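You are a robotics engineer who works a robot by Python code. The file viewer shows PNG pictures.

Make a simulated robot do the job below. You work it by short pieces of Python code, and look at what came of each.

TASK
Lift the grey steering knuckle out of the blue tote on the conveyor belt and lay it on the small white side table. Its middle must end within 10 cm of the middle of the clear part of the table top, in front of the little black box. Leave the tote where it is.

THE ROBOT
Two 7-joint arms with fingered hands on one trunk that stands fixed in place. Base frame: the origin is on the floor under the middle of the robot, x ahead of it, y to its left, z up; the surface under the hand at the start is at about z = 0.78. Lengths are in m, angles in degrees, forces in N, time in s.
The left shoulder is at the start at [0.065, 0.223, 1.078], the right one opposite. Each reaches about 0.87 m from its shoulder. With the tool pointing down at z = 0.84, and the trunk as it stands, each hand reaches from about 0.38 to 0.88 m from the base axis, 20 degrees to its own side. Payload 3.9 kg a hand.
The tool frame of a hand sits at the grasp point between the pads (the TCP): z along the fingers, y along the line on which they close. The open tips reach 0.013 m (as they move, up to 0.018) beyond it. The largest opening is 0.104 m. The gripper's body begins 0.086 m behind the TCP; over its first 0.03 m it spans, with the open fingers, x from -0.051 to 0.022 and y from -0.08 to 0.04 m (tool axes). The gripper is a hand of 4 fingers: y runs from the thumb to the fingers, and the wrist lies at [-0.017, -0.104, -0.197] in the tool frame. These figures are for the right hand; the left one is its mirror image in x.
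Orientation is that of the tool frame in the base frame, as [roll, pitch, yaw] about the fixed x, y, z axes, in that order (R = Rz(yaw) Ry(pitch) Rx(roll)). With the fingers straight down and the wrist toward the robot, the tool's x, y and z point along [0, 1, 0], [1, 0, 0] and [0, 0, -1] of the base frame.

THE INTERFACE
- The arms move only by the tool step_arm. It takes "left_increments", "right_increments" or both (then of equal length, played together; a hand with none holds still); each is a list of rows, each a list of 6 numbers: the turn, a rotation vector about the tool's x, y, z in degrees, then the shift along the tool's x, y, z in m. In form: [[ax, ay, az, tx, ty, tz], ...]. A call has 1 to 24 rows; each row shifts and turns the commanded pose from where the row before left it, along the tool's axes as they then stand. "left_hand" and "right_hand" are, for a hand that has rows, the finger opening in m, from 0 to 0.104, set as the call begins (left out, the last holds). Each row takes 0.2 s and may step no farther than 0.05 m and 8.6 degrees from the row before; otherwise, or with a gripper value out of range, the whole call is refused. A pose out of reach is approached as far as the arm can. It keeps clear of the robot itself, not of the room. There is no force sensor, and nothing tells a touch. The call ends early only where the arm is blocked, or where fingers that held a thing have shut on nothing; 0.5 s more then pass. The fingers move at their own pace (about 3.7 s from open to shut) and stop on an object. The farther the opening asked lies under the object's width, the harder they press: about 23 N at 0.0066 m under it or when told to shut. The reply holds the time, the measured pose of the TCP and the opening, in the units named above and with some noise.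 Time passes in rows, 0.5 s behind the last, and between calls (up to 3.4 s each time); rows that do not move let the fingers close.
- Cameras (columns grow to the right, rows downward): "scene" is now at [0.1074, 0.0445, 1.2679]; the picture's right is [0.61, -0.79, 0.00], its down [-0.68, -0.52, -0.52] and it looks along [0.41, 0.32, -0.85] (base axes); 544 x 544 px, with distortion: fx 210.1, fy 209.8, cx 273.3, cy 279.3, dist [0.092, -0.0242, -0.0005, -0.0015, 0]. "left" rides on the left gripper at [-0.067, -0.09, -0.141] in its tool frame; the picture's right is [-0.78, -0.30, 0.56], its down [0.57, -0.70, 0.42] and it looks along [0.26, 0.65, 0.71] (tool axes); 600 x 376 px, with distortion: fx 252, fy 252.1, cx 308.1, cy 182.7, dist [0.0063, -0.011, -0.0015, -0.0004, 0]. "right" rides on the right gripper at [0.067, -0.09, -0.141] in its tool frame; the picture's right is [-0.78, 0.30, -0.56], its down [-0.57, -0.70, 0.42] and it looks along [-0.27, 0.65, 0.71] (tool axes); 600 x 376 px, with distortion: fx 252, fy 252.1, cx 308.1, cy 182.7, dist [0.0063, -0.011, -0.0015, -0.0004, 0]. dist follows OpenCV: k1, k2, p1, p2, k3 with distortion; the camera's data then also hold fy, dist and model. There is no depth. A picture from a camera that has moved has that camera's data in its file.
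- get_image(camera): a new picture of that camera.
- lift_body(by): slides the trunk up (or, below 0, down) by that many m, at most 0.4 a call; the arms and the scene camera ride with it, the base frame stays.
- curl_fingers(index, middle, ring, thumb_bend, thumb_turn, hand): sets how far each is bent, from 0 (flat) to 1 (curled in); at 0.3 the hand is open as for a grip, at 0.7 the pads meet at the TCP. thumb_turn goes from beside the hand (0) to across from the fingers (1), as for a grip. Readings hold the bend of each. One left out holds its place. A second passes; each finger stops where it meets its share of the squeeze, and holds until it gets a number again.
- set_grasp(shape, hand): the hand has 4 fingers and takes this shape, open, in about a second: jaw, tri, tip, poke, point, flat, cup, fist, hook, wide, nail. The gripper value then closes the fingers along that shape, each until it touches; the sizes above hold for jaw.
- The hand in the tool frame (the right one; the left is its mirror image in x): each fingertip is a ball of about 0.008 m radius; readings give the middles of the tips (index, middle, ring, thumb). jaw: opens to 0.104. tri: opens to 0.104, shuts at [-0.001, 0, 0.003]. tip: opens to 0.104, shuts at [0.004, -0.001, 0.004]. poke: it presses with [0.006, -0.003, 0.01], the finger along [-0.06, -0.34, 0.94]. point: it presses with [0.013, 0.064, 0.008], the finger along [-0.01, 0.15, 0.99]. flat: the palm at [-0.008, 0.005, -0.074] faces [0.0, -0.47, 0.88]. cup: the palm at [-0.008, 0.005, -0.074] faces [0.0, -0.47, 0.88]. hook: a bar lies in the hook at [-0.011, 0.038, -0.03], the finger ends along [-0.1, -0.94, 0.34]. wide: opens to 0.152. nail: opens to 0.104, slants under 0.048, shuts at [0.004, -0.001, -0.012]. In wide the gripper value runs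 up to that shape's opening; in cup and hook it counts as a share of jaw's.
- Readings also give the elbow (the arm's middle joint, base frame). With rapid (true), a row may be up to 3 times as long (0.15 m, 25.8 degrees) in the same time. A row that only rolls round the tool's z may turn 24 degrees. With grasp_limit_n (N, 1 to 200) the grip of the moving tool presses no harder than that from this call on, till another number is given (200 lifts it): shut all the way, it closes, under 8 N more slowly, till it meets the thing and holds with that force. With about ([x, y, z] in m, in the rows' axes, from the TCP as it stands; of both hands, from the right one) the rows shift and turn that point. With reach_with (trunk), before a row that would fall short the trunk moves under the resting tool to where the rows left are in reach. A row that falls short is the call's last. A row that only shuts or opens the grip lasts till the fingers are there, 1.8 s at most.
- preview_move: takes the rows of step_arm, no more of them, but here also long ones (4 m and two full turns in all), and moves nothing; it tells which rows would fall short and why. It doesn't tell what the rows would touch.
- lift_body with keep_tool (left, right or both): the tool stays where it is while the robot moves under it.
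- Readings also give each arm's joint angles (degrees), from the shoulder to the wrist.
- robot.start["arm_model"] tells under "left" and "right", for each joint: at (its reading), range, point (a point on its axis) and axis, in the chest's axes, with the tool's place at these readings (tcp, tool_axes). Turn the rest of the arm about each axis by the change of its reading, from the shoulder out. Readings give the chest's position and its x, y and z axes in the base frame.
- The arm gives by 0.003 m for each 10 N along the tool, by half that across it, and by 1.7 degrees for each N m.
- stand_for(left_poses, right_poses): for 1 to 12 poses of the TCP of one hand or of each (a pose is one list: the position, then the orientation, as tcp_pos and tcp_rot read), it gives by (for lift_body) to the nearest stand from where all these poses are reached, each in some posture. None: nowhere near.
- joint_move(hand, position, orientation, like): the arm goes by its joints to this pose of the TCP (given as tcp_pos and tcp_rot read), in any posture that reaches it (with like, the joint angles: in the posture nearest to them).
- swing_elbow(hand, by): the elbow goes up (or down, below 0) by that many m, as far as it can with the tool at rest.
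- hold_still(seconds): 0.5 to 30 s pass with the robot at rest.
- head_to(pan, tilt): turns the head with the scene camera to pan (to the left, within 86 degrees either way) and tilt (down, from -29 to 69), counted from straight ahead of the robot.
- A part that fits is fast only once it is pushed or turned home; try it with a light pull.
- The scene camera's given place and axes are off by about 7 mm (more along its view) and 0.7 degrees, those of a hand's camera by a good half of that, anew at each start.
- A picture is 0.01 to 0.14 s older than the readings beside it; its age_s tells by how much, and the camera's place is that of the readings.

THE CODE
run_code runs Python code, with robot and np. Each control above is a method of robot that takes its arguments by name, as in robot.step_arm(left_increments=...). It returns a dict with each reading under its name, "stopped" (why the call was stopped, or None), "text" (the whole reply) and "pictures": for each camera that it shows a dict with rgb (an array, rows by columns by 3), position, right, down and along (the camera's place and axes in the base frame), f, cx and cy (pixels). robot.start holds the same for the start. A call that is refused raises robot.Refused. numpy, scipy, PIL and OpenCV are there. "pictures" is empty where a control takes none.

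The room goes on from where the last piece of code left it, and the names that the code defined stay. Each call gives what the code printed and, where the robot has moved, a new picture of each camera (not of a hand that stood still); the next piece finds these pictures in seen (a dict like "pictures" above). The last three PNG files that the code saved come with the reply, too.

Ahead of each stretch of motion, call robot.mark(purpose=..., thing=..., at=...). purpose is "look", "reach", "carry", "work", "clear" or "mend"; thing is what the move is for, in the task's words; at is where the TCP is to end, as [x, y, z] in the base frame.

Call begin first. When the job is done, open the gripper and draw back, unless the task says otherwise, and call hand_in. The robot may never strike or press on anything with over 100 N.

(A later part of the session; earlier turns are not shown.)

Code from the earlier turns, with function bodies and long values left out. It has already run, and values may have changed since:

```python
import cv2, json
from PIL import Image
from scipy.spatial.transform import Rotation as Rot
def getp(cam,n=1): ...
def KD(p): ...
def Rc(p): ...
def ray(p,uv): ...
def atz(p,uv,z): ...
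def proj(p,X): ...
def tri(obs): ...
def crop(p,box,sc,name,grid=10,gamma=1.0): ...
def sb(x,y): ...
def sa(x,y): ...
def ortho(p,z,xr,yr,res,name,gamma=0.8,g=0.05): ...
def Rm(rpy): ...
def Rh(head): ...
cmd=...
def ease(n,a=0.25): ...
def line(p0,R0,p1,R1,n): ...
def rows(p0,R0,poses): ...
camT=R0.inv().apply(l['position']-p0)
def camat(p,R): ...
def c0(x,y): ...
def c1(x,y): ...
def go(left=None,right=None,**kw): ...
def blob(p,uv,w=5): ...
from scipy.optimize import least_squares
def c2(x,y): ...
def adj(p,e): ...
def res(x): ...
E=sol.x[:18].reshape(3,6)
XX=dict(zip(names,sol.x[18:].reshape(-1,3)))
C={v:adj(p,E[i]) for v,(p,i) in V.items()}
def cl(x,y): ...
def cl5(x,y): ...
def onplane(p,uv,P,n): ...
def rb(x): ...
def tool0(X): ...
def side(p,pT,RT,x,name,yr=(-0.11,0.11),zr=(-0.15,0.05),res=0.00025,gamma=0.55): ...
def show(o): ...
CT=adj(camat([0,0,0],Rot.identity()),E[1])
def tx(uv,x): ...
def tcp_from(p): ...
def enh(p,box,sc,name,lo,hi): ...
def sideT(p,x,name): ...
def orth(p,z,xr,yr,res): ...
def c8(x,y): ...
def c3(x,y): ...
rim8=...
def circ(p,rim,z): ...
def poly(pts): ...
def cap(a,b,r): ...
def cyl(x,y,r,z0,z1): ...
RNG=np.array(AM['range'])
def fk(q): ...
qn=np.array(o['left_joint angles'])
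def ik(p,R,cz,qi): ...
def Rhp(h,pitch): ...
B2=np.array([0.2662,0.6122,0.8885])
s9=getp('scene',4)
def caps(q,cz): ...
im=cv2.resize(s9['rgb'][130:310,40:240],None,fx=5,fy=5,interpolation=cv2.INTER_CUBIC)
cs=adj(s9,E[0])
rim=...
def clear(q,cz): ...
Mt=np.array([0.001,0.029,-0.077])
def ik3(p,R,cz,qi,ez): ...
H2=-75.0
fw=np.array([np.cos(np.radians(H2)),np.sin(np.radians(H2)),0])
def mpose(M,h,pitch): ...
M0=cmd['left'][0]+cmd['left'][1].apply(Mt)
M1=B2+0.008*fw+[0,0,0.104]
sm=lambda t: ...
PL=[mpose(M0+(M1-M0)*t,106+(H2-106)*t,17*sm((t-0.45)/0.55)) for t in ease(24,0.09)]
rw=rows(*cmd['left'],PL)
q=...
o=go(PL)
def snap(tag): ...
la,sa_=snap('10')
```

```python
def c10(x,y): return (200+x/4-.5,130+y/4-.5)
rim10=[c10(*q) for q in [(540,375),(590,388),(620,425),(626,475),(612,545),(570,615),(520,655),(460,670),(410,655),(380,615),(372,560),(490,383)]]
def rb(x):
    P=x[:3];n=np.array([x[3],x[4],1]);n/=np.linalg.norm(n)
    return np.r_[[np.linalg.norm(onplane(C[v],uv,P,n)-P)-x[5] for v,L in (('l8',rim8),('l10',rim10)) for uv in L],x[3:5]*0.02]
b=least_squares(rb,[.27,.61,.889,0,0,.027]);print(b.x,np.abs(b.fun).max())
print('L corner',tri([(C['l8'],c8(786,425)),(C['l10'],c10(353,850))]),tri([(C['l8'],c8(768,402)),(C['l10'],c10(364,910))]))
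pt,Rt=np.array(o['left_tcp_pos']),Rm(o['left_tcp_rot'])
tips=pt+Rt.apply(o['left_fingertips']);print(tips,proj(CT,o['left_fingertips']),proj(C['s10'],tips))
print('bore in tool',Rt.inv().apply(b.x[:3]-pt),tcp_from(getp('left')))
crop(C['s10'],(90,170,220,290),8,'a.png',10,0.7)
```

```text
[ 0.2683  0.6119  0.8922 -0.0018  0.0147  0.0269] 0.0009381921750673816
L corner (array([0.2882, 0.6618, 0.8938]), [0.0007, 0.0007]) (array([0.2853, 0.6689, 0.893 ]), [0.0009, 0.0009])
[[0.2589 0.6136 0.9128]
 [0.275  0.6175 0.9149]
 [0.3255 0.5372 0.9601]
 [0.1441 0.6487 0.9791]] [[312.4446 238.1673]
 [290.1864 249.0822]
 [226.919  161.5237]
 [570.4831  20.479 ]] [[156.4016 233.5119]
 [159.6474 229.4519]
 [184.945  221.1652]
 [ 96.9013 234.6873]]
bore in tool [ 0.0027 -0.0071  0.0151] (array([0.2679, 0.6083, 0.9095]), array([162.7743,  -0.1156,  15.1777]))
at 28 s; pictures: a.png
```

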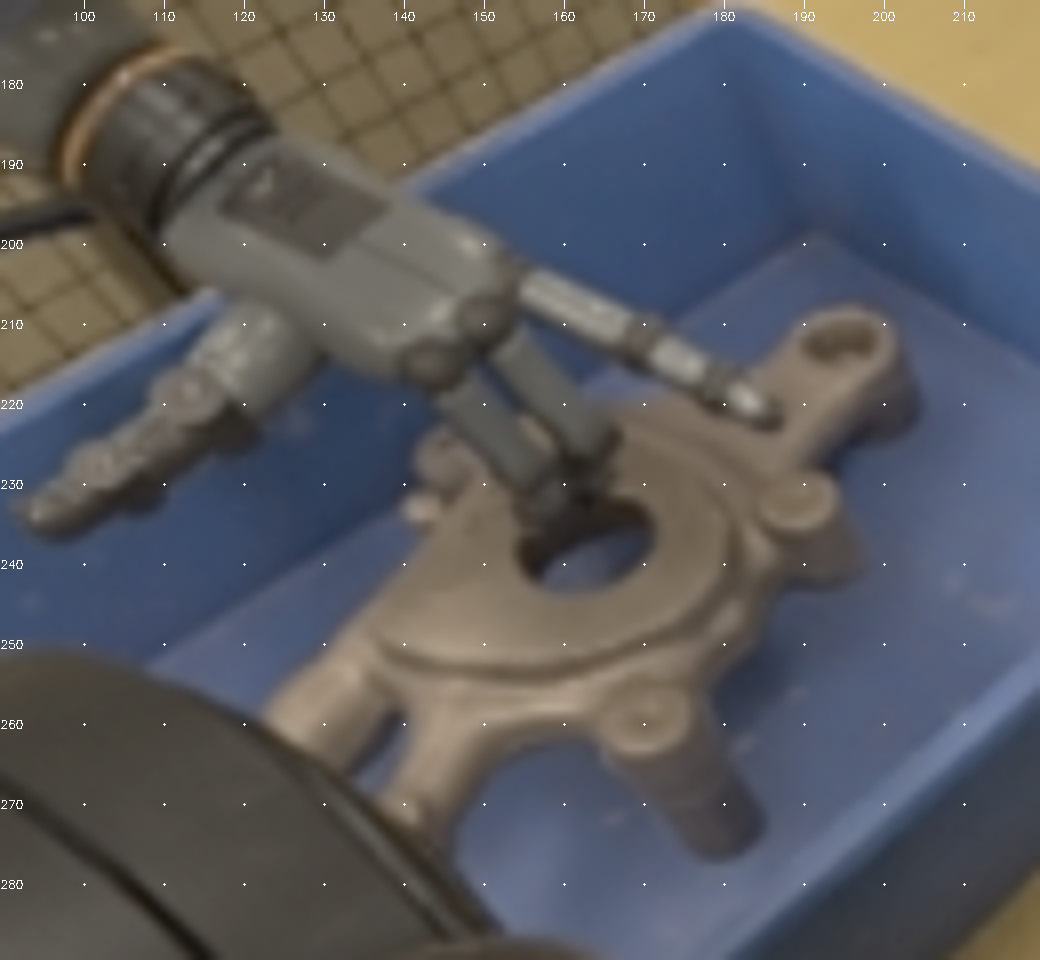

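```python
Bc=M1-0.0085*fw-[0,0,0.0995]   # bore top centre, in commanded coordinates
def hp(h,d,pitch=17): return mpose(Bc+h*fw+[0,0,d],H2,pitch)
PL=[hp(*a) for a in [(0.008,0.096),(0.007,0.088),(0.005,0.078),(0.003,0.068),(0.0,0.058),(-0.003,0.049),(-0.0045,0.041),(-0.005,0.034),(-0.005,0.029),(-0.005,0.026)]]
robot.mark(purpose='reach',thing='grey steering knuckle',at=[float(x) for x in PL[-1][0]])
o=go(PL)
def err(o): 
    print('cmd',cmd['left'][0],'err',np.array(o['left_tcp_pos'])-cmd['left'][0],'rot err',np.degrees((cmd['left'][1].inv()*Rm(o['left_tcp_rot'])).as_rotvec()).round(2),clear(np.array(o['left_joint angles']),o['chest position'][2]))
err(o)
la,sa_=snap('11')
crop(la,(150,100,450,376),4,'a.png',20,0.6);crop(sa_,(100,180,230,300),8,'b.png',10,0.7)
```

```text
{'stopped': None, 'clock': 30.2, 'left_tcp_pos': [0.2619, 0.622, 0.8362], 'left_tcp_rot': [162.6, 0.1, 14.9], 'left_finger_gap': 0.1228, 'left_shape': 'fingers', 'left_bend': [0.76, 0.76, 0.0, 0.0, 0.0], 'left_fingertips': [[-0.0059, -0.0059, -0.005], [0.011, -0.0036, -0.0059], [0.0386, 0.0961, -0.024], [-0.1073, -0.0465, -0.0881]], 'left_joint angles': [-6.3, 65.7, 14.3, 45.5, 113.1, -108.8, -120.2], 'left_elbow': [0.0721, 0.4894, 1.1132], "left joints allow a turn about the tool's z of": [60.0, -100.0], 'chest position': [0.0009, 0.0005, 1.229]}
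cmd [0.2625 0.6223 0.8369] err [-0.0006 -0.0003 -0.0007] rot err [-0.4  -0.13  0.07] {'fore': 0.076, 'link': 0.03, 'house': 0.017, 'elbow': 0.142}
at 30 s; pictures: scene, left, a.png, b.png
```

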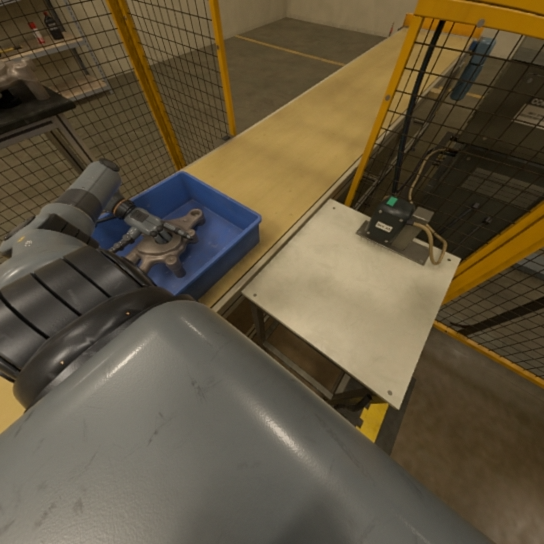

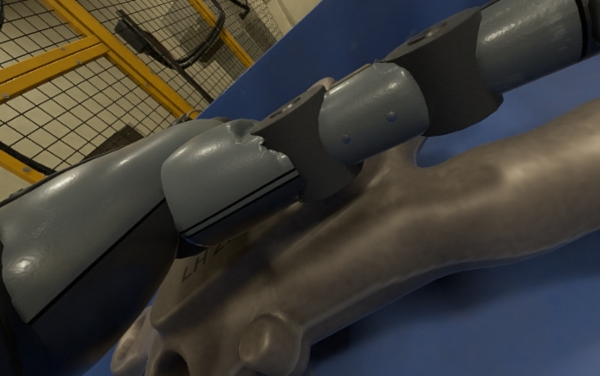

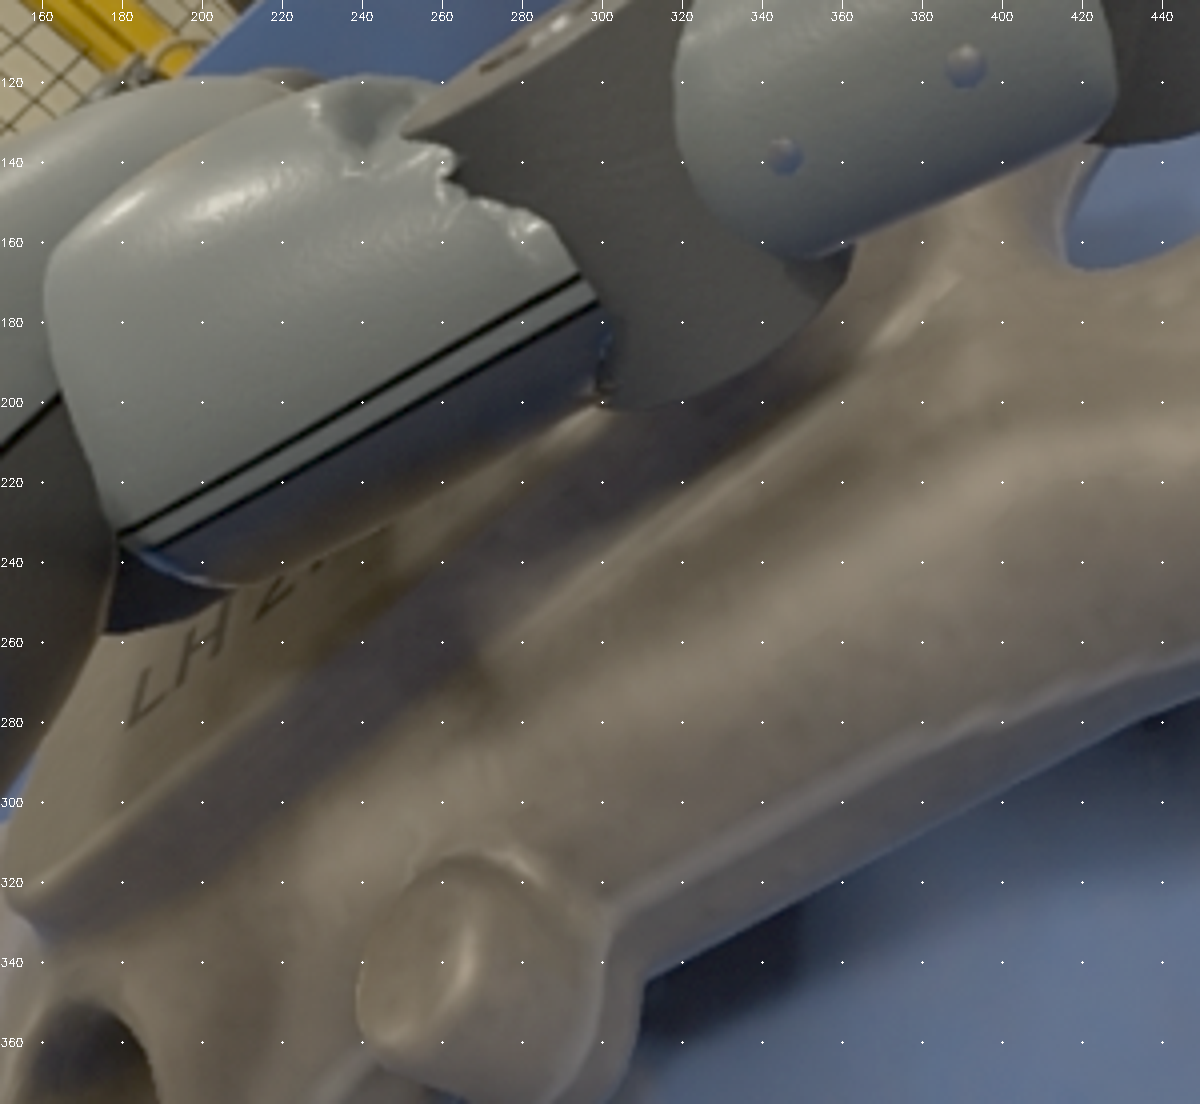

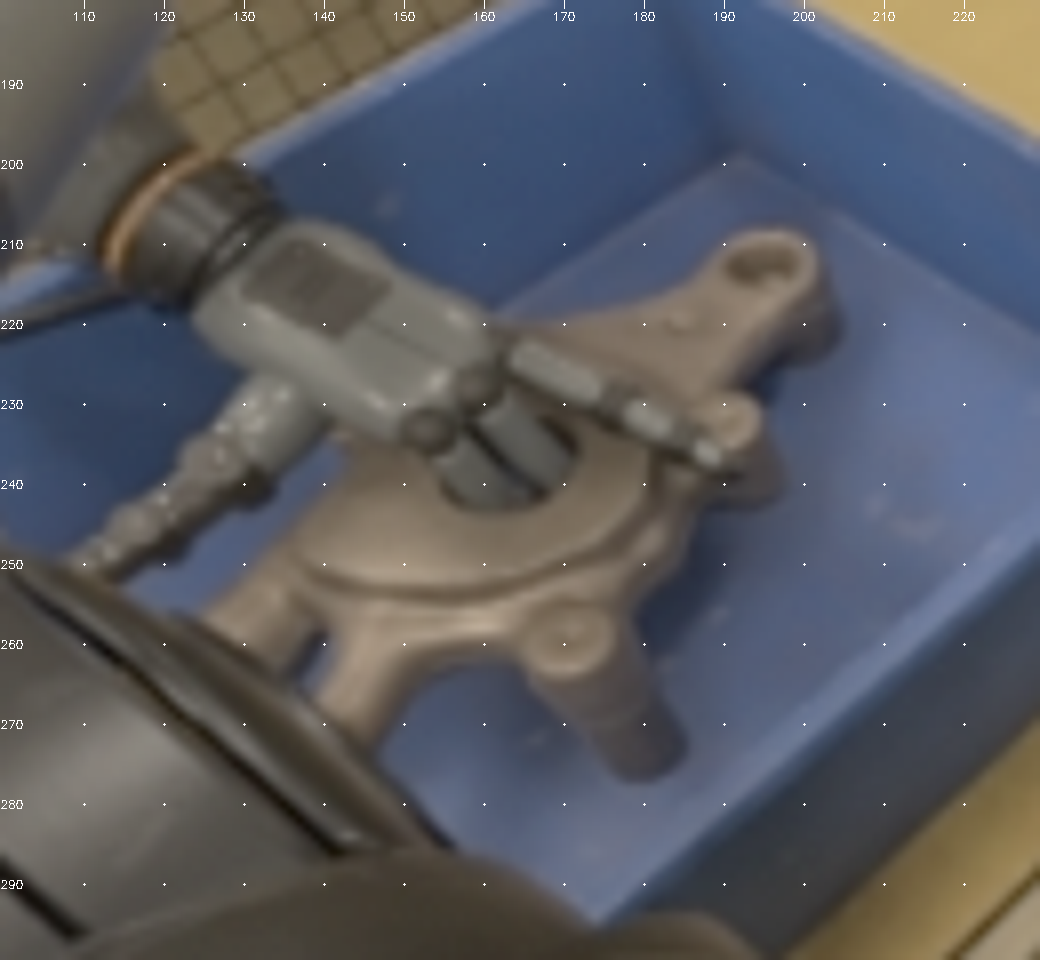

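```python
def brief(o): print(o['clock'],o['stopped'],o['left_bend'],o['left_fingertips'][:3]);err(o)
o=robot.curl_fingers(index=0.95,middle=0.95,hand='left');brief(o)
o=robot.hold_still(seconds=1.0);brief(o)
o=robot.hold_still(seconds=0.7);brief(o)
la,sa_=snap('12');crop(sa_,(100,180,230,300),8,'b.png',10,0.7)
```

```text
31.5 None [0.82, 0.8, 0.0, 0.0, 0.0] [[-0.0066, -0.0157, -0.018], [0.0112, -0.0119, -0.0144], [0.0386, 0.0961, -0.024]]
cmd [0.2625 0.6223 0.8369] err [ 0.0002 -0.0017 -0.0009] rot err [-0.2  -0.19 -0.06] {'fore': 0.076, 'link': 0.03, 'house': 0.017, 'elbow': 0.141}
32.5 None [0.84, 0.8, 0.01, 0.0, 0.0] [[-0.0054, -0.0151, -0.0227], [0.0112, -0.0119, -0.0144], [0.0392, 0.0961, -0.0232]]
cmd [0.2625 0.6223 0.8369] err [ 0.001  -0.0007 -0.0042] rot err [-0.2  -0.03  0.1 ] {'fore': 0.073, 'link': 0.027, 'house': 0.015, 'elbow': 0.139}
33.2 None [0.84, 0.8, 0.0, 0.0, 0.0] [[-0.0054, -0.0151, -0.0227], [0.0112, -0.0119, -0.0144], [0.0386, 0.099, -0.0249]]
cmd [0.2625 0.6223 0.8369] err [ 0.001  -0.0006 -0.0043] rot err [-0.3  -0.03  0.1 ] {'fore': 0.073, 'link': 0.027, 'house': 0.015, 'elbow': 0.14}
at 33 s; pictures: scene, left, b.png
```

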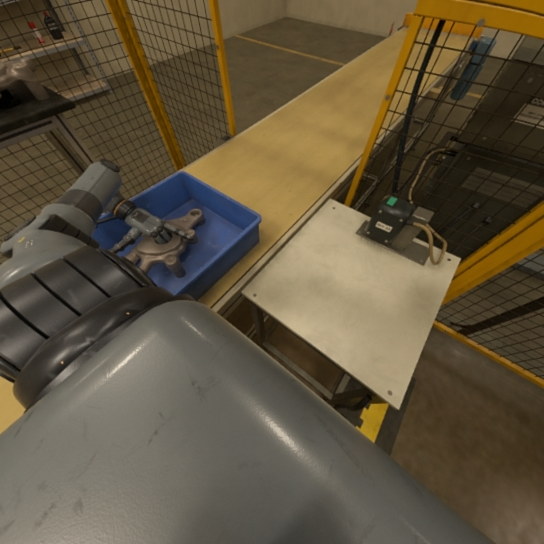

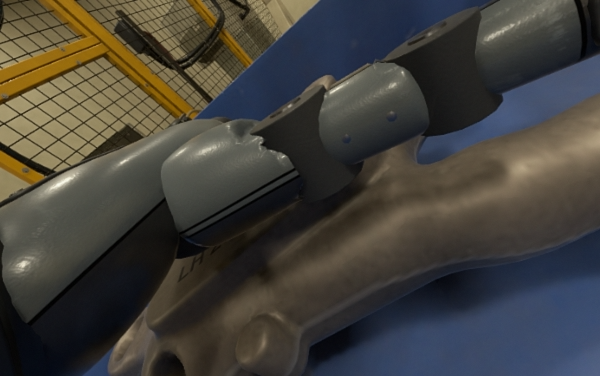

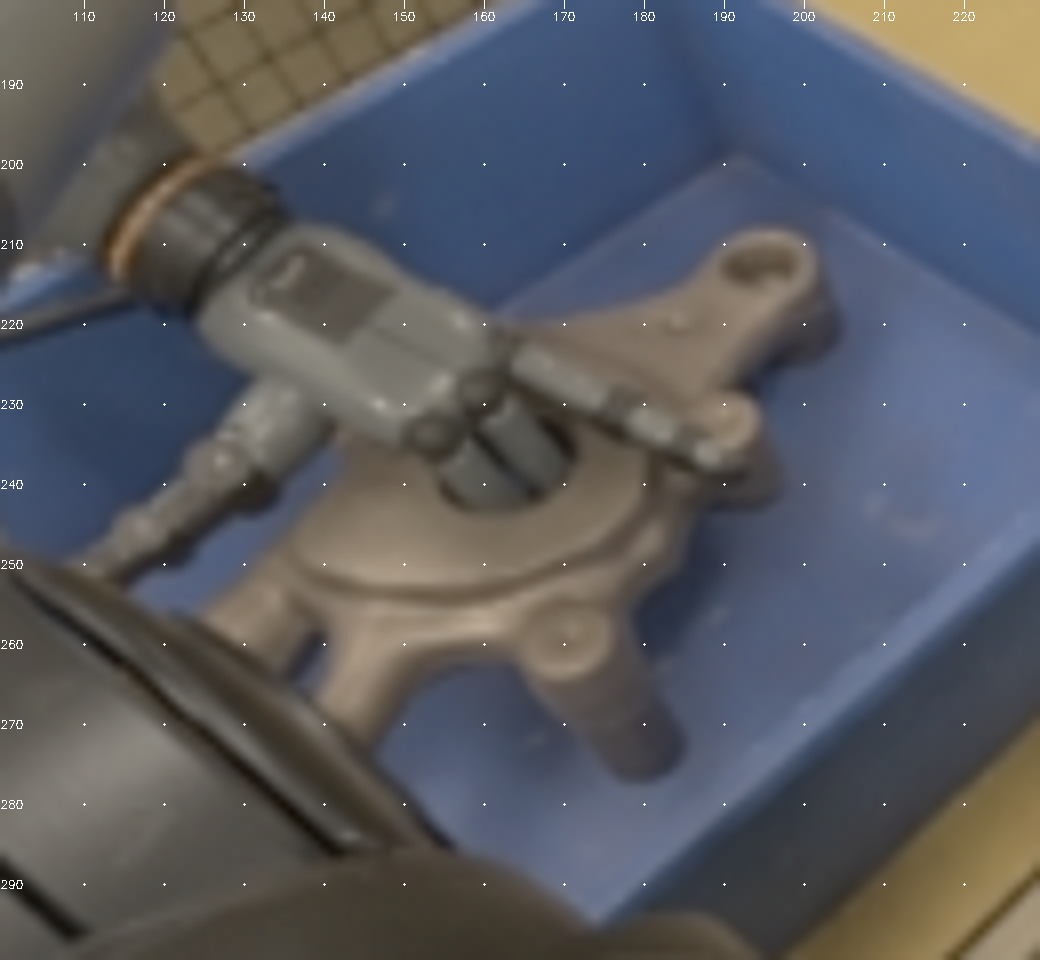

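```python
o=go([hp(-0.008,0.0245)]);brief(o)
o=robot.curl_fingers(index=0.95,middle=0.95,hand='left');brief(o)
```

```text
{'stopped': None, 'clock': 33.9, 'left_tcp_pos': [0.2635, 0.6216, 0.8323], 'left_tcp_rot': [162.9, 0.0, 15.1], 'left_finger_gap': 0.1104, 'left_shape': 'fingers', 'left_bend': [0.84, 0.8, 0.0, 0.0, 0.0], 'left_fingertips': [[-0.0054, -0.0151, -0.0227], [0.0112, -0.0119, -0.0144], [0.039, 0.1024, -0.0303], [-0.1074, -0.047, -0.0888]], 'left_joint angles': [-4.9, 65.5, 13.6, 43.7, 112.1, -109.1, -121.1], 'left_elbow': [0.0792, 0.488, 1.1133], "left joints allow a turn about the tool's z of": [60.0, -100.0], 'chest position': [0.0006, -0.0002, 1.2286]}
33.9 None [0.84, 0.8, 0.0, 0.0, 0.0] [[-0.0054, -0.0151, -0.0227], [0.0112, -0.0119, -0.0144], [0.039, 0.1024, -0.0303]]
cmd [0.2617 0.6252 0.8354] err [ 0.0018 -0.0036 -0.0031] rot err [-0.1   0.03 -0.1 ] {'fore': 0.071, 'link': 0.027, 'house': 0.013, 'elbow': 0.141}
35.2 None [0.84, 0.85, 0.0, 0.0, 0.0] [[-0.0057, -0.0154, -0.0236], [0.0105, -0.0181, -0.0242], [0.0386, 0.0973, -0.0225]]
cmd [0.2617 0.6252 0.8354] err [ 0.0015 -0.0045 -0.0047] rot err [-0.8  -0.02  0.73] {'fore': 0.069, 'link': 0.024, 'house': 0.012, 'elbow': 0.141}
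at 35 s; pictures: scene
```

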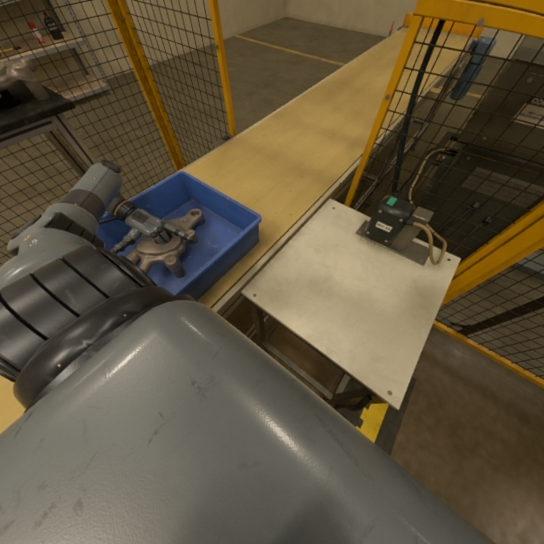

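```python
Kt=np.array([0.002,-0.0044,-0.033])
def kpose(K,h,pitch):
    R=Rhp(h,pitch);return (np.array(K)-R.apply(Kt),R)
K0=cmd['left'][0]+cmd['left'][1].apply(Kt);print(K0)
robot.mark(purpose='carry',thing='grey steering knuckle',at=[0.27,0.60,1.04])
o=go([kpose(K0+t*(np.array([0,0,0.022])+0.002*fw),H2,17-9*t) for t in ease(5,0.3)]);brief(o)
la,sa_=snap('13');crop(sa_,(90,170,230,300),8,'b.png',10,0.7)
```

```text
[0.26   0.6391 0.8657]
{'stopped': None, 'clock': 36.7, 'left_tcp_pos': [0.2599, 0.6265, 0.8402], 'left_tcp_rot': [170.9, 1.1, 15.2], 'left_finger_gap': 0.1111, 'left_shape': 'fingers', 'left_bend': [0.83, 0.83, 0.0, 0.0, 0.0], 'left_fingertips': [[-0.006, -0.0129, -0.0208], [0.0104, -0.0162, -0.0202], [0.0388, 0.1008, -0.0287], [-0.1074, -0.047, -0.0888]], 'left_joint angles': [-18.5, 69.0, 16.9, 61.3, 115.4, -99.5, -113.8], 'left_elbow': [0.0333, 0.4963, 1.1328], "left joints allow a turn about the tool's z of": [70.0, -90.0], 'chest position': [0.0014, 0.0052, 1.2265]}
36.7 None [0.83, 0.83, 0.0, 0.0, 0.0] [[-0.006, -0.0129, -0.0208], [0.0104, -0.0162, -0.0202], [0.0388, 0.1008, -0.0287]]
cmd [0.2609 0.628  0.8556] err [-0.001  -0.0015 -0.0154] rot err [-1.1  -1.06 -0.36] {'fore': 0.108, 'link': 0.06, 'house': 0.044, 'elbow': 0.151}
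at 37 s; pictures: scene, right, left, b.png
```

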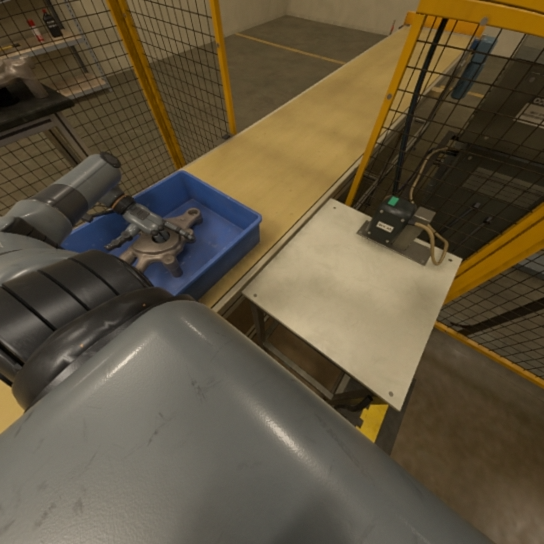

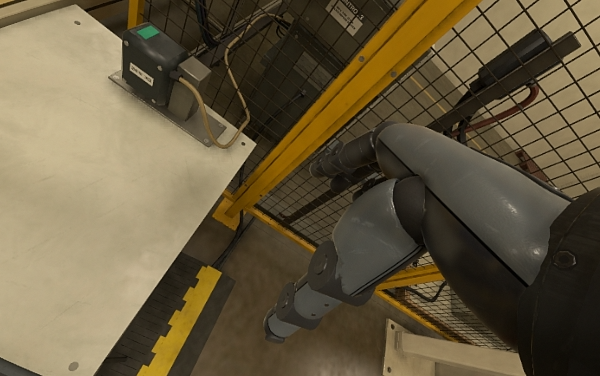

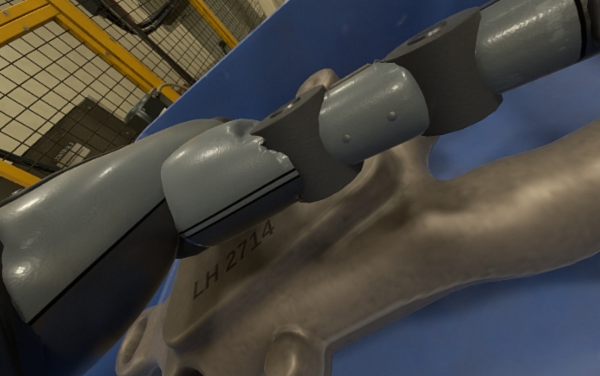

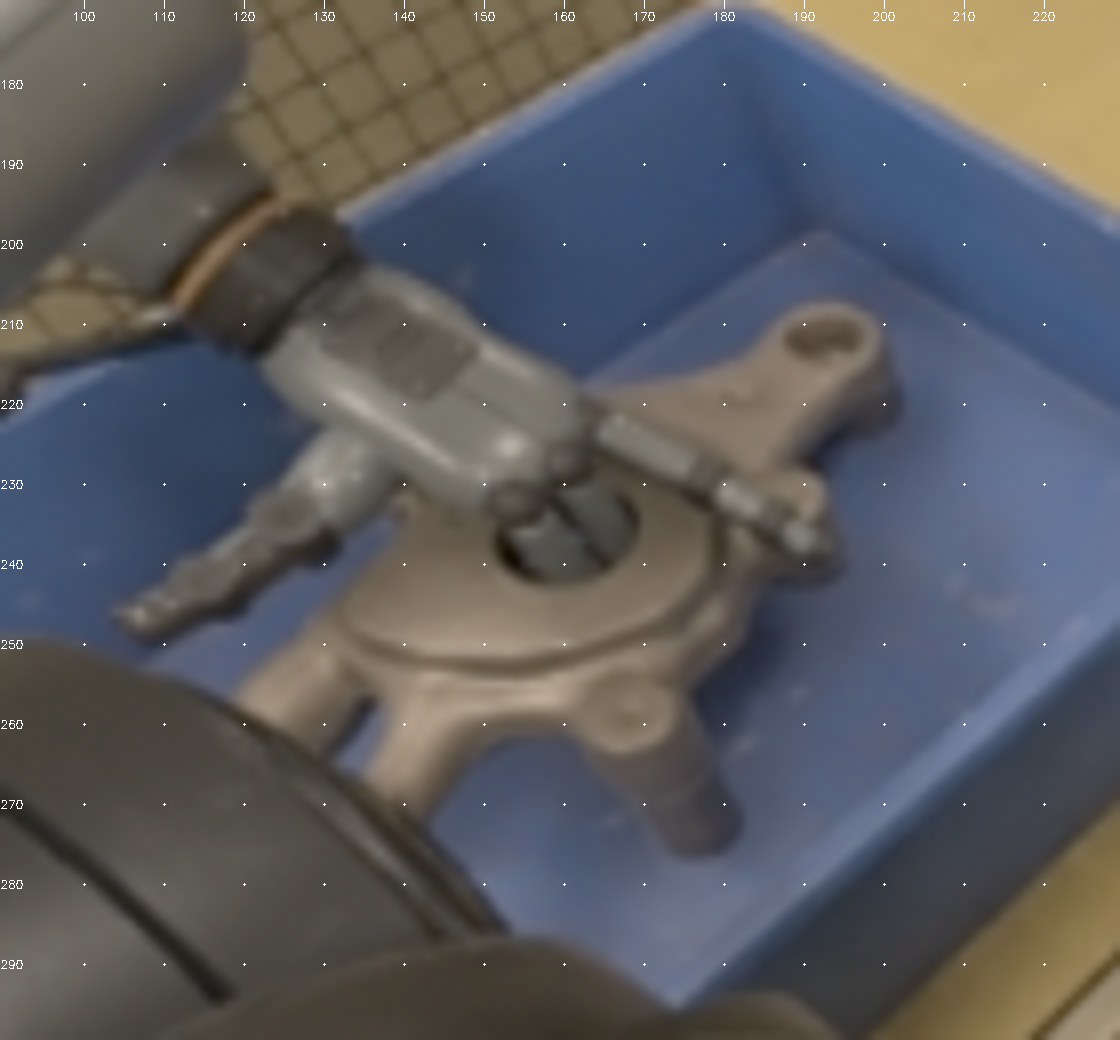

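```python
Bo=np.array([0.2707,0.6003,0.8885]);Bn=np.array([0.2683,0.6119,0.8922]);Rn=Rot.from_euler('z',2.2,degrees=True)
MOD={k:XX[k]-Bo for k in ('bore','eye','dot','boss1','boss2','armboss')}
MOD['foot']=np.array([0.2273,0.5169,0.8091])-Bo;MOD['lug']=np.array([0.2947,0.7523,0.8338])-Bo;MOD['nub']=np.array([0.2485,0.6835,0.873])-Bo
for k,q in {'L1':(353,850),'L2':(364,910),'four':(613,668)}.items(): MOD[k]=Rn.inv().apply(atz(C['l10'],c10(*q),0.8915)-Bn)
def fitpose(obs,x0=None):
    def r_(x):
        R=Rot.from_rotvec(x[3:]);return np.concatenate([(proj(p,x[:3]+R.apply(MOD[k]))[0]-uv)*w for p,k,uv,w in obs])
    z=least_squares(r_,np.r_[Bn,Rn.as_rotvec()] if x0 is None else x0)
    R=Rot.from_rotvec(z.x[3:]);print('bore',z.x[:3],'rpy',R.as_euler('xyz',degrees=True).round(1),'res',np.abs(z.fun).max().round(1))
    print({k:(z.x[:3]+R.apply(v)).round(3) for k,v in FEET.items()});return z.x
FEET={'boss2':np.array([.227,.517,.808])-Bo,'eye':np.array([.436,.646,.808])-Bo,'lug':np.array([.295,.752,.808])-Bo,'arm':np.array([.095,.645,.808])-Bo}
def cs(x,y,x0=90,y0=170,sc=8): return (x0+x/sc-.5,y0+y/sc-.5)
print('tote corner',atz(sa_,cs(820,232),0.8089),'was',XX['floor'])
obs=[(sa_,'bore',cs(567,530),1),(sa_,'eye',cs(826,336),1),(sa_,'dot',cs(738,391),1),(sa_,'boss2',cs(632,709),1),(sa_,'foot',cs(700,826),1),(la,'L2',(193.5,298),.3),(la,'four',(270,221),.3)]
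xp=fitpose(obs)
```

```text
tote corner [0.5026 0.7772 0.8089] was [0.5029 0.7781 0.8089]
bore [0.2661 0.6174 0.8938] rpy [3.5 2.6 2.5] res 0.7
{'boss2': array([0.222, 0.537, 0.81 ]), 'eye': array([0.425, 0.675, 0.809]), 'lug': array([0.28 , 0.775, 0.822]), 'arm': array([0.085, 0.659, 0.824])}
at 37 s; pictures: none, as the robot has not moved
```

```python
K1=K0+np.array([0,0,0.022])+0.002*fw
K2=K1+np.array([0,0,0.06])+0.02*fw
o=go([kpose(K1+t*(K2-K1),H2,8-16*t) for t in ease(8,0.3)]);brief(o)
la,sa_=snap('14');crop(sa_,(80,160,230,300),7,'b.png',10,0.7)
```

```text
{'stopped': None, 'clock': 38.8, 'left_tcp_pos': [0.2626, 0.6216, 0.8995], 'left_tcp_rot': [-172.9, 1.0, 15.0], 'left_finger_gap': 0.1115, 'left_shape': 'fingers', 'left_bend': [0.83, 0.8, 0.0, 0.0, 0.0], 'left_fingertips': [[-0.0056, -0.012, -0.0211], [0.0108, -0.0118, -0.0138], [0.0386, 0.098, -0.0245], [-0.1076, -0.0464, -0.0891]], 'left_joint angles': [-41.9, 74.8, 32.4, 88.8, 111.9, -87.1, -99.0], 'left_elbow': [-0.0183, 0.4982, 1.192], "left joints allow a turn about the tool's z of": [100.0, -330.0], 'chest position': [0.0021, 0.0044, 1.227]}
38.8 None [0.83, 0.8, 0.0, 0.0, 0.0] [[-0.0056, -0.012, -0.0211], [0.0108, -0.0118, -0.0138], [0.0386, 0.098, -0.0245]]
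cmd [0.2637 0.6176 0.9144] err [-0.0011  0.004  -0.0149] rot err [-0.9  -0.99  0.13] {'fore': 0.211, 'link': 0.165, 'house': 0.137, 'elbow': 0.211}
at 39 s; pictures: scene, left, b.png
```

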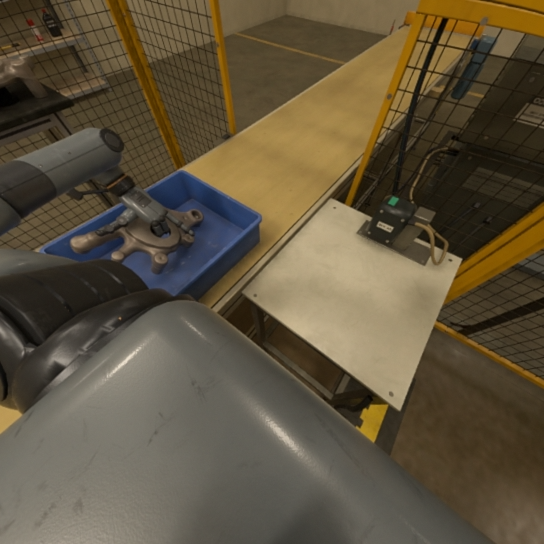

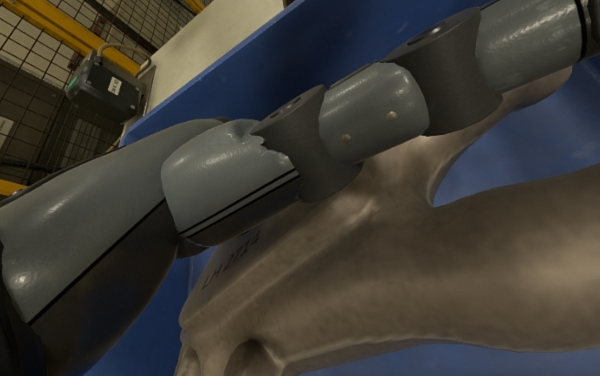

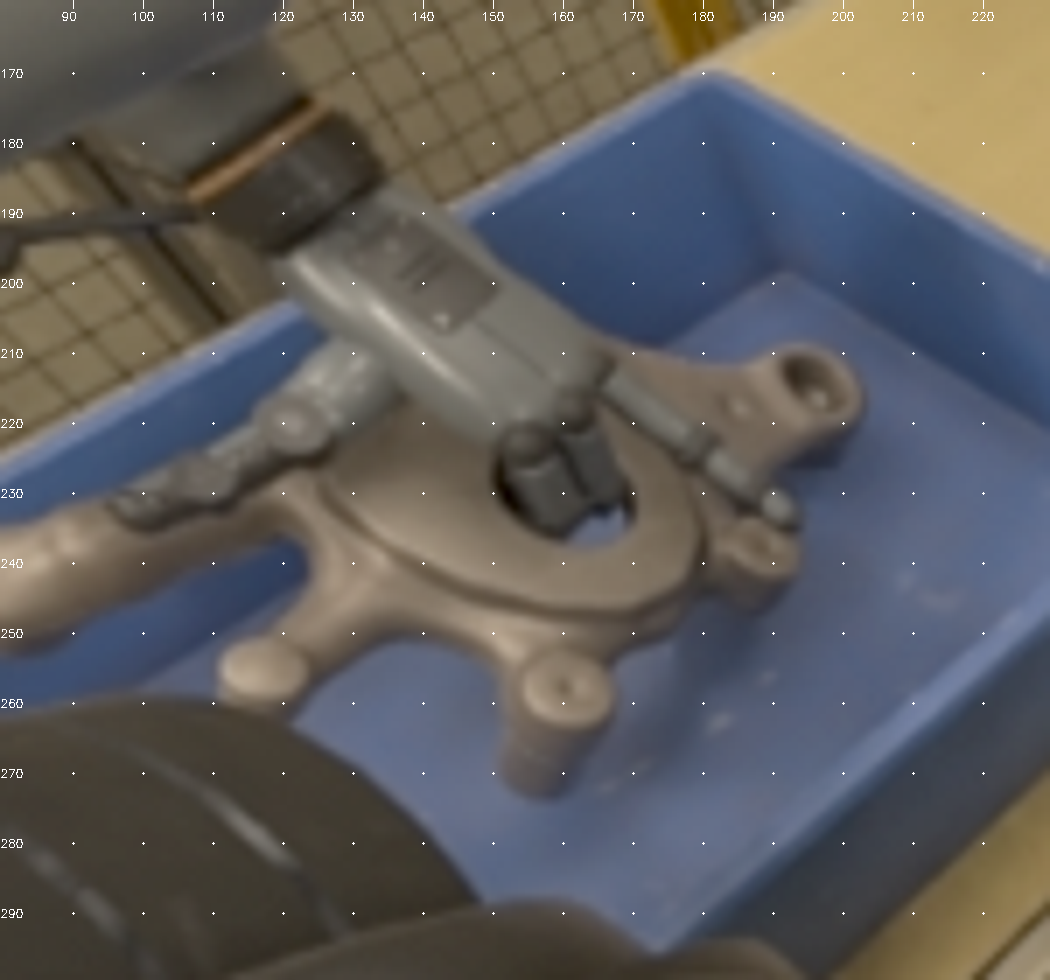

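```python
c7=lambda x,y:cs(x,y,80,160,7)
obs=[(sa_,'bore',c7(565,492),.6),(sa_,'eye',c7(808,383),1),(sa_,'dot',c7(741,406),1),(sa_,'boss2',c7(567,688),1),(sa_,'boss1',c7(762,549),1),(sa_,'foot',c7(538,765),1),(sa_,'armboss',c7(258,668),1),(la,'L2',(203,288),.3),(la,'four',(258,231),.3)]
xp=fitpose(obs)
def intool(xp,o):
    pt,Rt=np.array(o['left_tcp_pos']),Rm(o['left_tcp_rot']);R=Rot.from_rotvec(xp[3:])
    print('bore in tool',Rt.inv().apply(xp[:3]-pt),'axis down',Rt.inv().apply(R.apply([0,0,-1])))
    print('tips in part',R.inv().apply(pt+Rt.apply(o['left_fingertips'])-xp[:3]))
    print('PIPs in part',R.inv().apply(pt+Rt.apply([[-.009,.026,-.033],[.011,.029,-.031]])-xp[:3]))
    print('gravity in part',R.inv().apply([0,0,-1]),'camera',R.inv().apply(pt+Rt.apply(camT)-xp[:3]))
intool(xp,o)
```

```text
bore [0.2708 0.5964 0.9324] rpy [29.  22.9 -3.8] res 1.0
{'boss2': array([0.185, 0.568, 0.847]), 'eye': array([0.409, 0.666, 0.824]), 'lug': array([0.306, 0.766, 0.926]), 'arm': array([0.096, 0.686, 0.956])}
bore in tool [ 0.0008  0.0222 -0.036 ] axis down [-0.1517 -0.4653  0.872 ]
tips in part [[-0.0123  0.0197 -0.0298]
 [ 0.0046  0.0244 -0.0336]
 [ 0.0629 -0.0489  0.031 ]
 [-0.1364  0.0258 -0.002 ]]
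PIPs in part [[-0.0063 -0.0086 -0.0023]
 [ 0.0129 -0.0027  0.0004]]
gravity in part [ 0.3898 -0.4471 -0.8051] camera [-0.1344  0.0983  0.0287]
at 39 s; pictures: none, as the robot has not moved
```

```python
lb=adj(getp('left',10),E[1]);sb_=adj(getp('scene',10),E[0])
enh(lb,(160,170,400,376),5,'a.png',10,90)
enh(sb_,(135,205,200,255),16,'b.png',5,130)
enh(C['l13'],(100,170,400,376),4,'c.png',10,110)
```

```text
at 39 s; pictures: a.png, b.png, c.png
```

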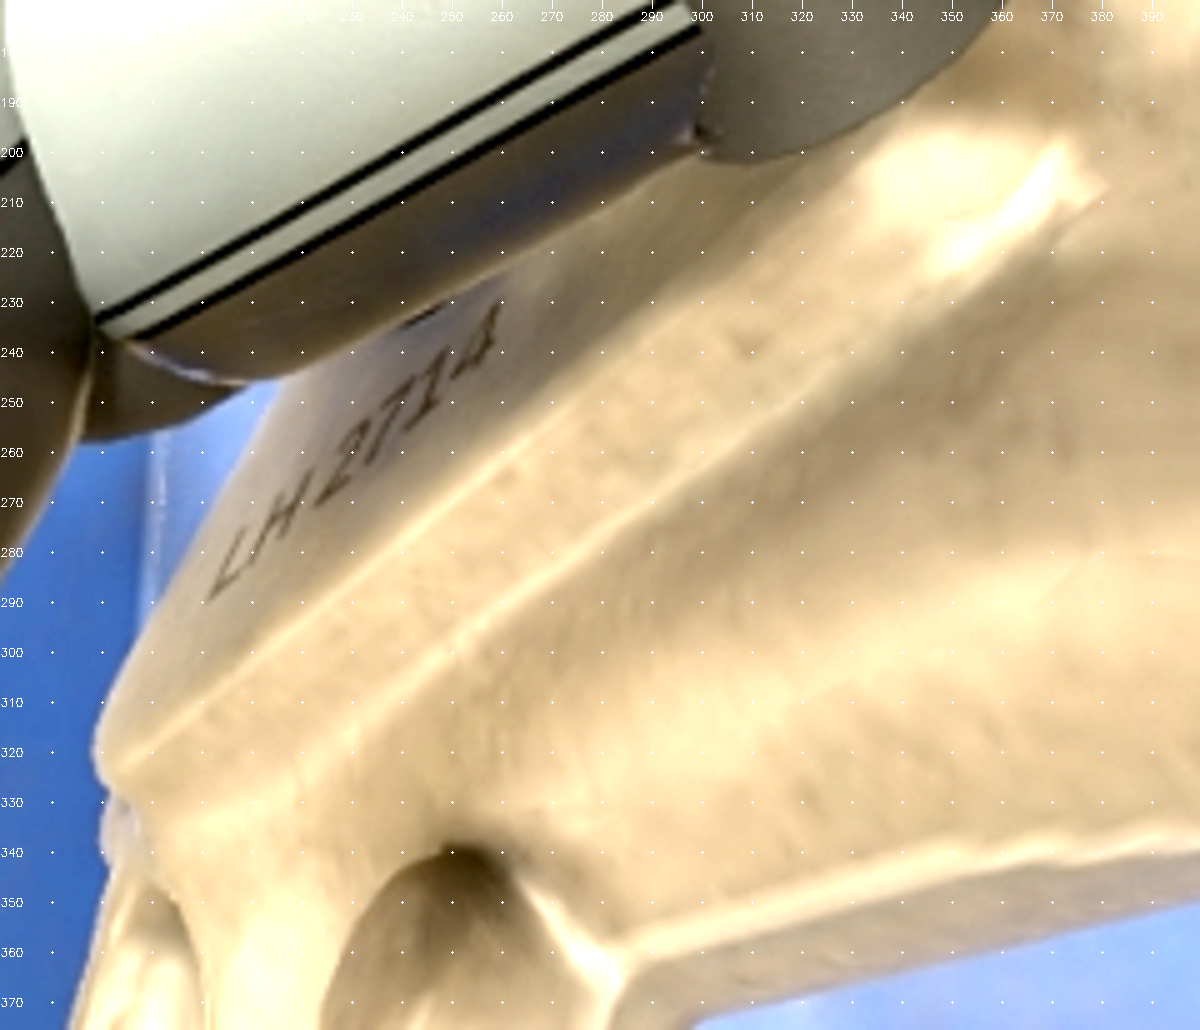

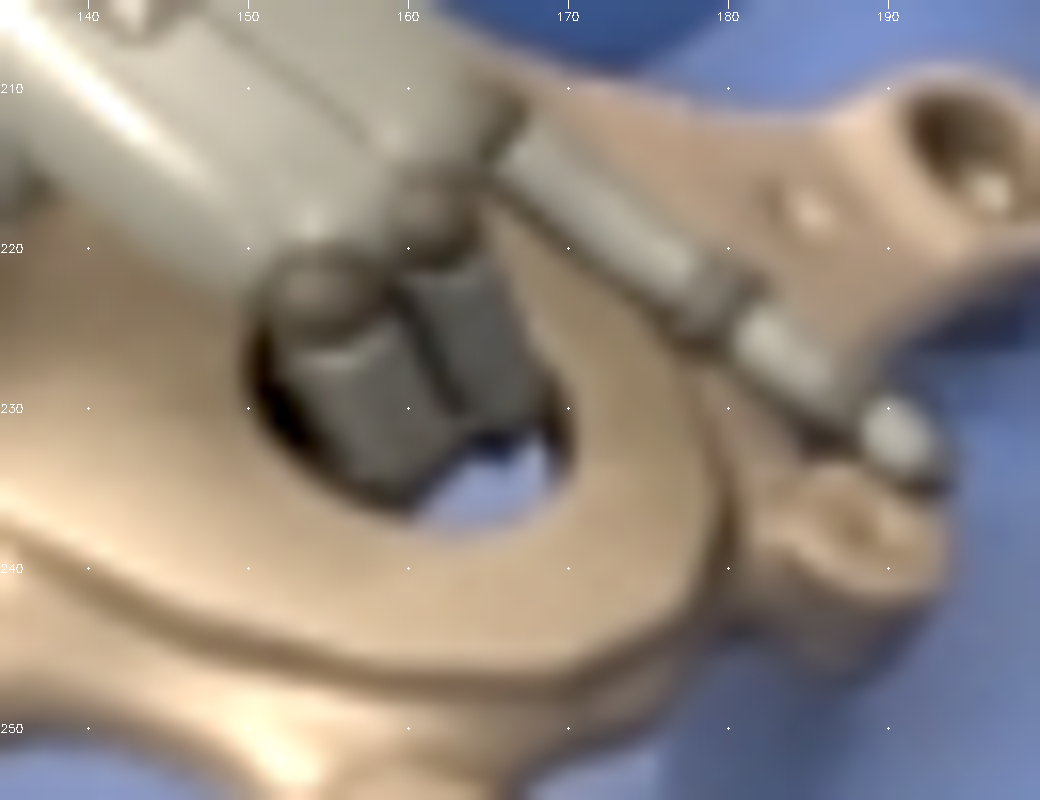

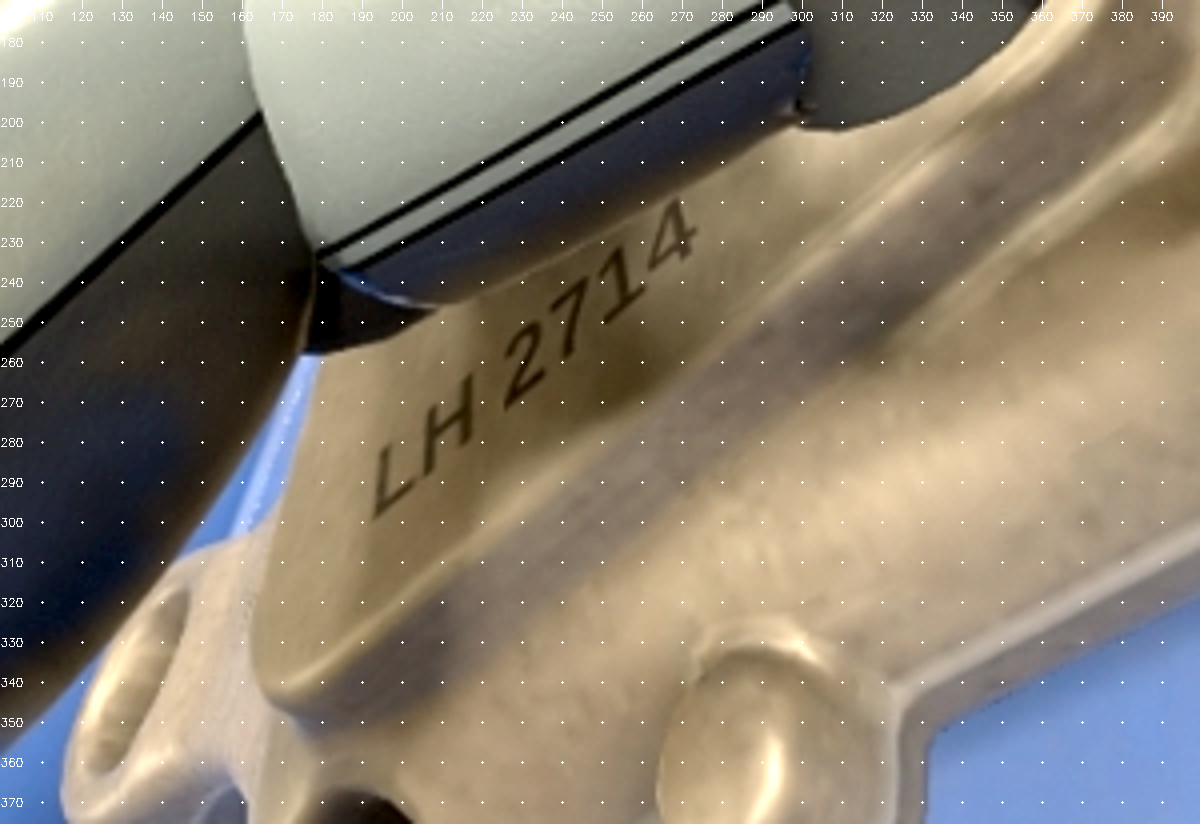

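```python
s13,l13=C['s13'],C['l13']
x13=fitpose([(s13,'bore',cs(567,530),1),(s13,'eye',cs(826,336),1),(s13,'dot',cs(738,391),1),(s13,'boss2',cs(632,709),1),(s13,'foot',cs(700,826),1),(l13,'L2',(193.5,298.5),.6),(l13,'L1',(194.5,282),.4),(l13,'four',(269,220),.6),(l13,'eye',(134,338),.4)])
def inpart(p,x):
    R=Rot.from_rotvec(x[3:]).inv();q=dict(p);q['position']=R.apply(p['position']-x[:3])
    for k in('right','down','along'):q[k]=R.apply(p[k])
    return q
sp=tri([(inpart(C['l10'],np.r_[Bn,Rn.as_rotvec()]),c10(892,706)),(inpart(l13,x13),(345,217))]);print(sp);MOD['speck']=sp[0]
c16=lambda x,y:cs(x,y,135,205,16)
x14=fitpose([(sb_,'bore',c16(410,395),.6),(sb_,'eye',c16(972,155),1),(sb_,'dot',c16(802,208),1),(sa_,'boss2',c7(567,688),1),(sb_,'boss1',c16(860,528),1),(sa_,'foot',c7(538,765),.5),(sa_,'armboss',c7(258,668),1),(lb,'L2',(202,289),.6),(lb,'four',(258.5,231.5),.6),(lb,'speck',(309,239),.5)],xp)
def tips(x,lc,o_):
    R=Rot.from_matrix(Rc(lc)@Rc(CT).T);p=lc['position']-R.apply(CT['position']);Rp=Rot.from_rotvec(x[3:])
    print(Rp.inv().apply(p+R.apply(list(o_)+[[-.009,.026,-.033],[.011,.029,-.031]])-x[:3]))
    print('bore in tool',R.inv().apply(x[:3]-p))
tips(x13,l13,[[-0.006,-0.0129,-0.0208],[0.0104,-0.0162,-0.0202],[0.0388,0.1008,-0.0287]]);tips(x14,lb,o['left_fingertips'])
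print(proj(sb_,np.array(o['left_tcp_pos'])+Rm(o['left_tcp_rot']).apply(o['left_fingertips'])))
```

```text
bore [0.2658 0.6174 0.8945] rpy [3.1 1.9 2.2] res 0.8
{'boss2': array([0.222, 0.537, 0.811]), 'eye': array([0.426, 0.674, 0.811]), 'lug': array([0.282, 0.774, 0.822]), 'arm': array([0.086, 0.659, 0.822])}
(array([-0.0548,  0.0421, -0.0076]), [0.0002, 0.0002])
bore [0.2709 0.597  0.933 ] rpy [28.7 22.5 -4.2] res 1.1
{'boss2': array([0.186, 0.569, 0.848]), 'eye': array([0.41 , 0.666, 0.825]), 'lug': array([0.307, 0.767, 0.926]), 'arm': array([0.096, 0.688, 0.955])}
[[-0.0112  0.0226 -0.0361]
 [ 0.0041  0.0293 -0.0373]
 [ 0.0568 -0.0739 -0.0033]
 [-0.0063 -0.0125 -0.0157]
 [ 0.0139 -0.0113 -0.0169]]
bore in tool [ 0.0001  0.0189 -0.0506]
[[-0.011   0.0179 -0.0277]
 [ 0.0059  0.0226 -0.0316]
 [ 0.0649 -0.0507  0.0322]
 [-0.1348  0.0237  0.0012]
 [-0.0047 -0.0105 -0.0003]
 [ 0.0146 -0.0046  0.0022]]
bore in tool [-0.0001  0.0192 -0.0355]
[[150.3767 229.6867]
 [154.9316 227.8297]
 [191.5843 233.3528]
 [ 99.2789 232.5251]]
at 39 s; pictures: none, as the robot has not moved
```

```python
Tt=np.array([0.003,-0.013,-0.018])
T0=cmd['left'][0]+cmd['left'][1].apply(Tt);T1=np.array([T0[0]-0.003,T0[1]+0.002,0.853]);print(T0,T1)
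PL=[]
for t in ease(10,0.3):
    R=Rhp(H2,-8+18*t**1.8);PL.append((T0+t*(T1-T0)-R.apply(Tt),R))
robot.mark(purpose='mend',thing='grey steering knuckle',at=[float(x) for x in PL[-1][0]])
o=go(PL);brief(o)
la,sa_=snap('15');crop(sa_,(90,170,230,300),8,'b.png',10,0.7);enh(la,(100,170,400,376),4,'c.png',10,110)
```

```text
[0.2639 0.6283 0.934 ] [0.2609 0.6303 0.853 ]
{'stopped': None, 'clock': 41.3, 'left_tcp_pos': [0.2637, 0.6138, 0.8414], 'left_tcp_rot': [166.2, -0.4, 14.8], 'left_finger_gap': 0.1105, 'left_shape': 'fingers', 'left_bend': [0.84, 0.83, 0.0, 0.0, 0.0], 'left_fingertips': [[-0.0056, -0.0138, -0.0216], [0.0108, -0.0175, -0.019], [0.0394, 0.101, -0.0287], [-0.1076, -0.0464, -0.0891]], 'left_joint angles': [-16.6, 68.1, 15.9, 58.7, 118.4, -101.6, -115.6], 'left_elbow': [0.042, 0.4922, 1.1268], "left joints allow a turn about the tool's z of": [70.0, -90.0], 'chest position': [-0.0006, 0.0008, 1.2262]}
41.3 None [0.84, 0.83, 0.0, 0.0, 0.0] [[-0.0056, -0.0138, -0.0216], [0.0108, -0.0175, -0.019], [0.0394, 0.101, -0.0287]]
cmd [0.2622 0.6142 0.8375] err [ 0.0015 -0.0004  0.0039] rot err [-3.8   0.35  0.28] {'fore': 0.097, 'link': 0.047, 'house': 0.038, 'elbow': 0.145}
at 41 s; pictures: scene, right, left, b.png, c.png
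```

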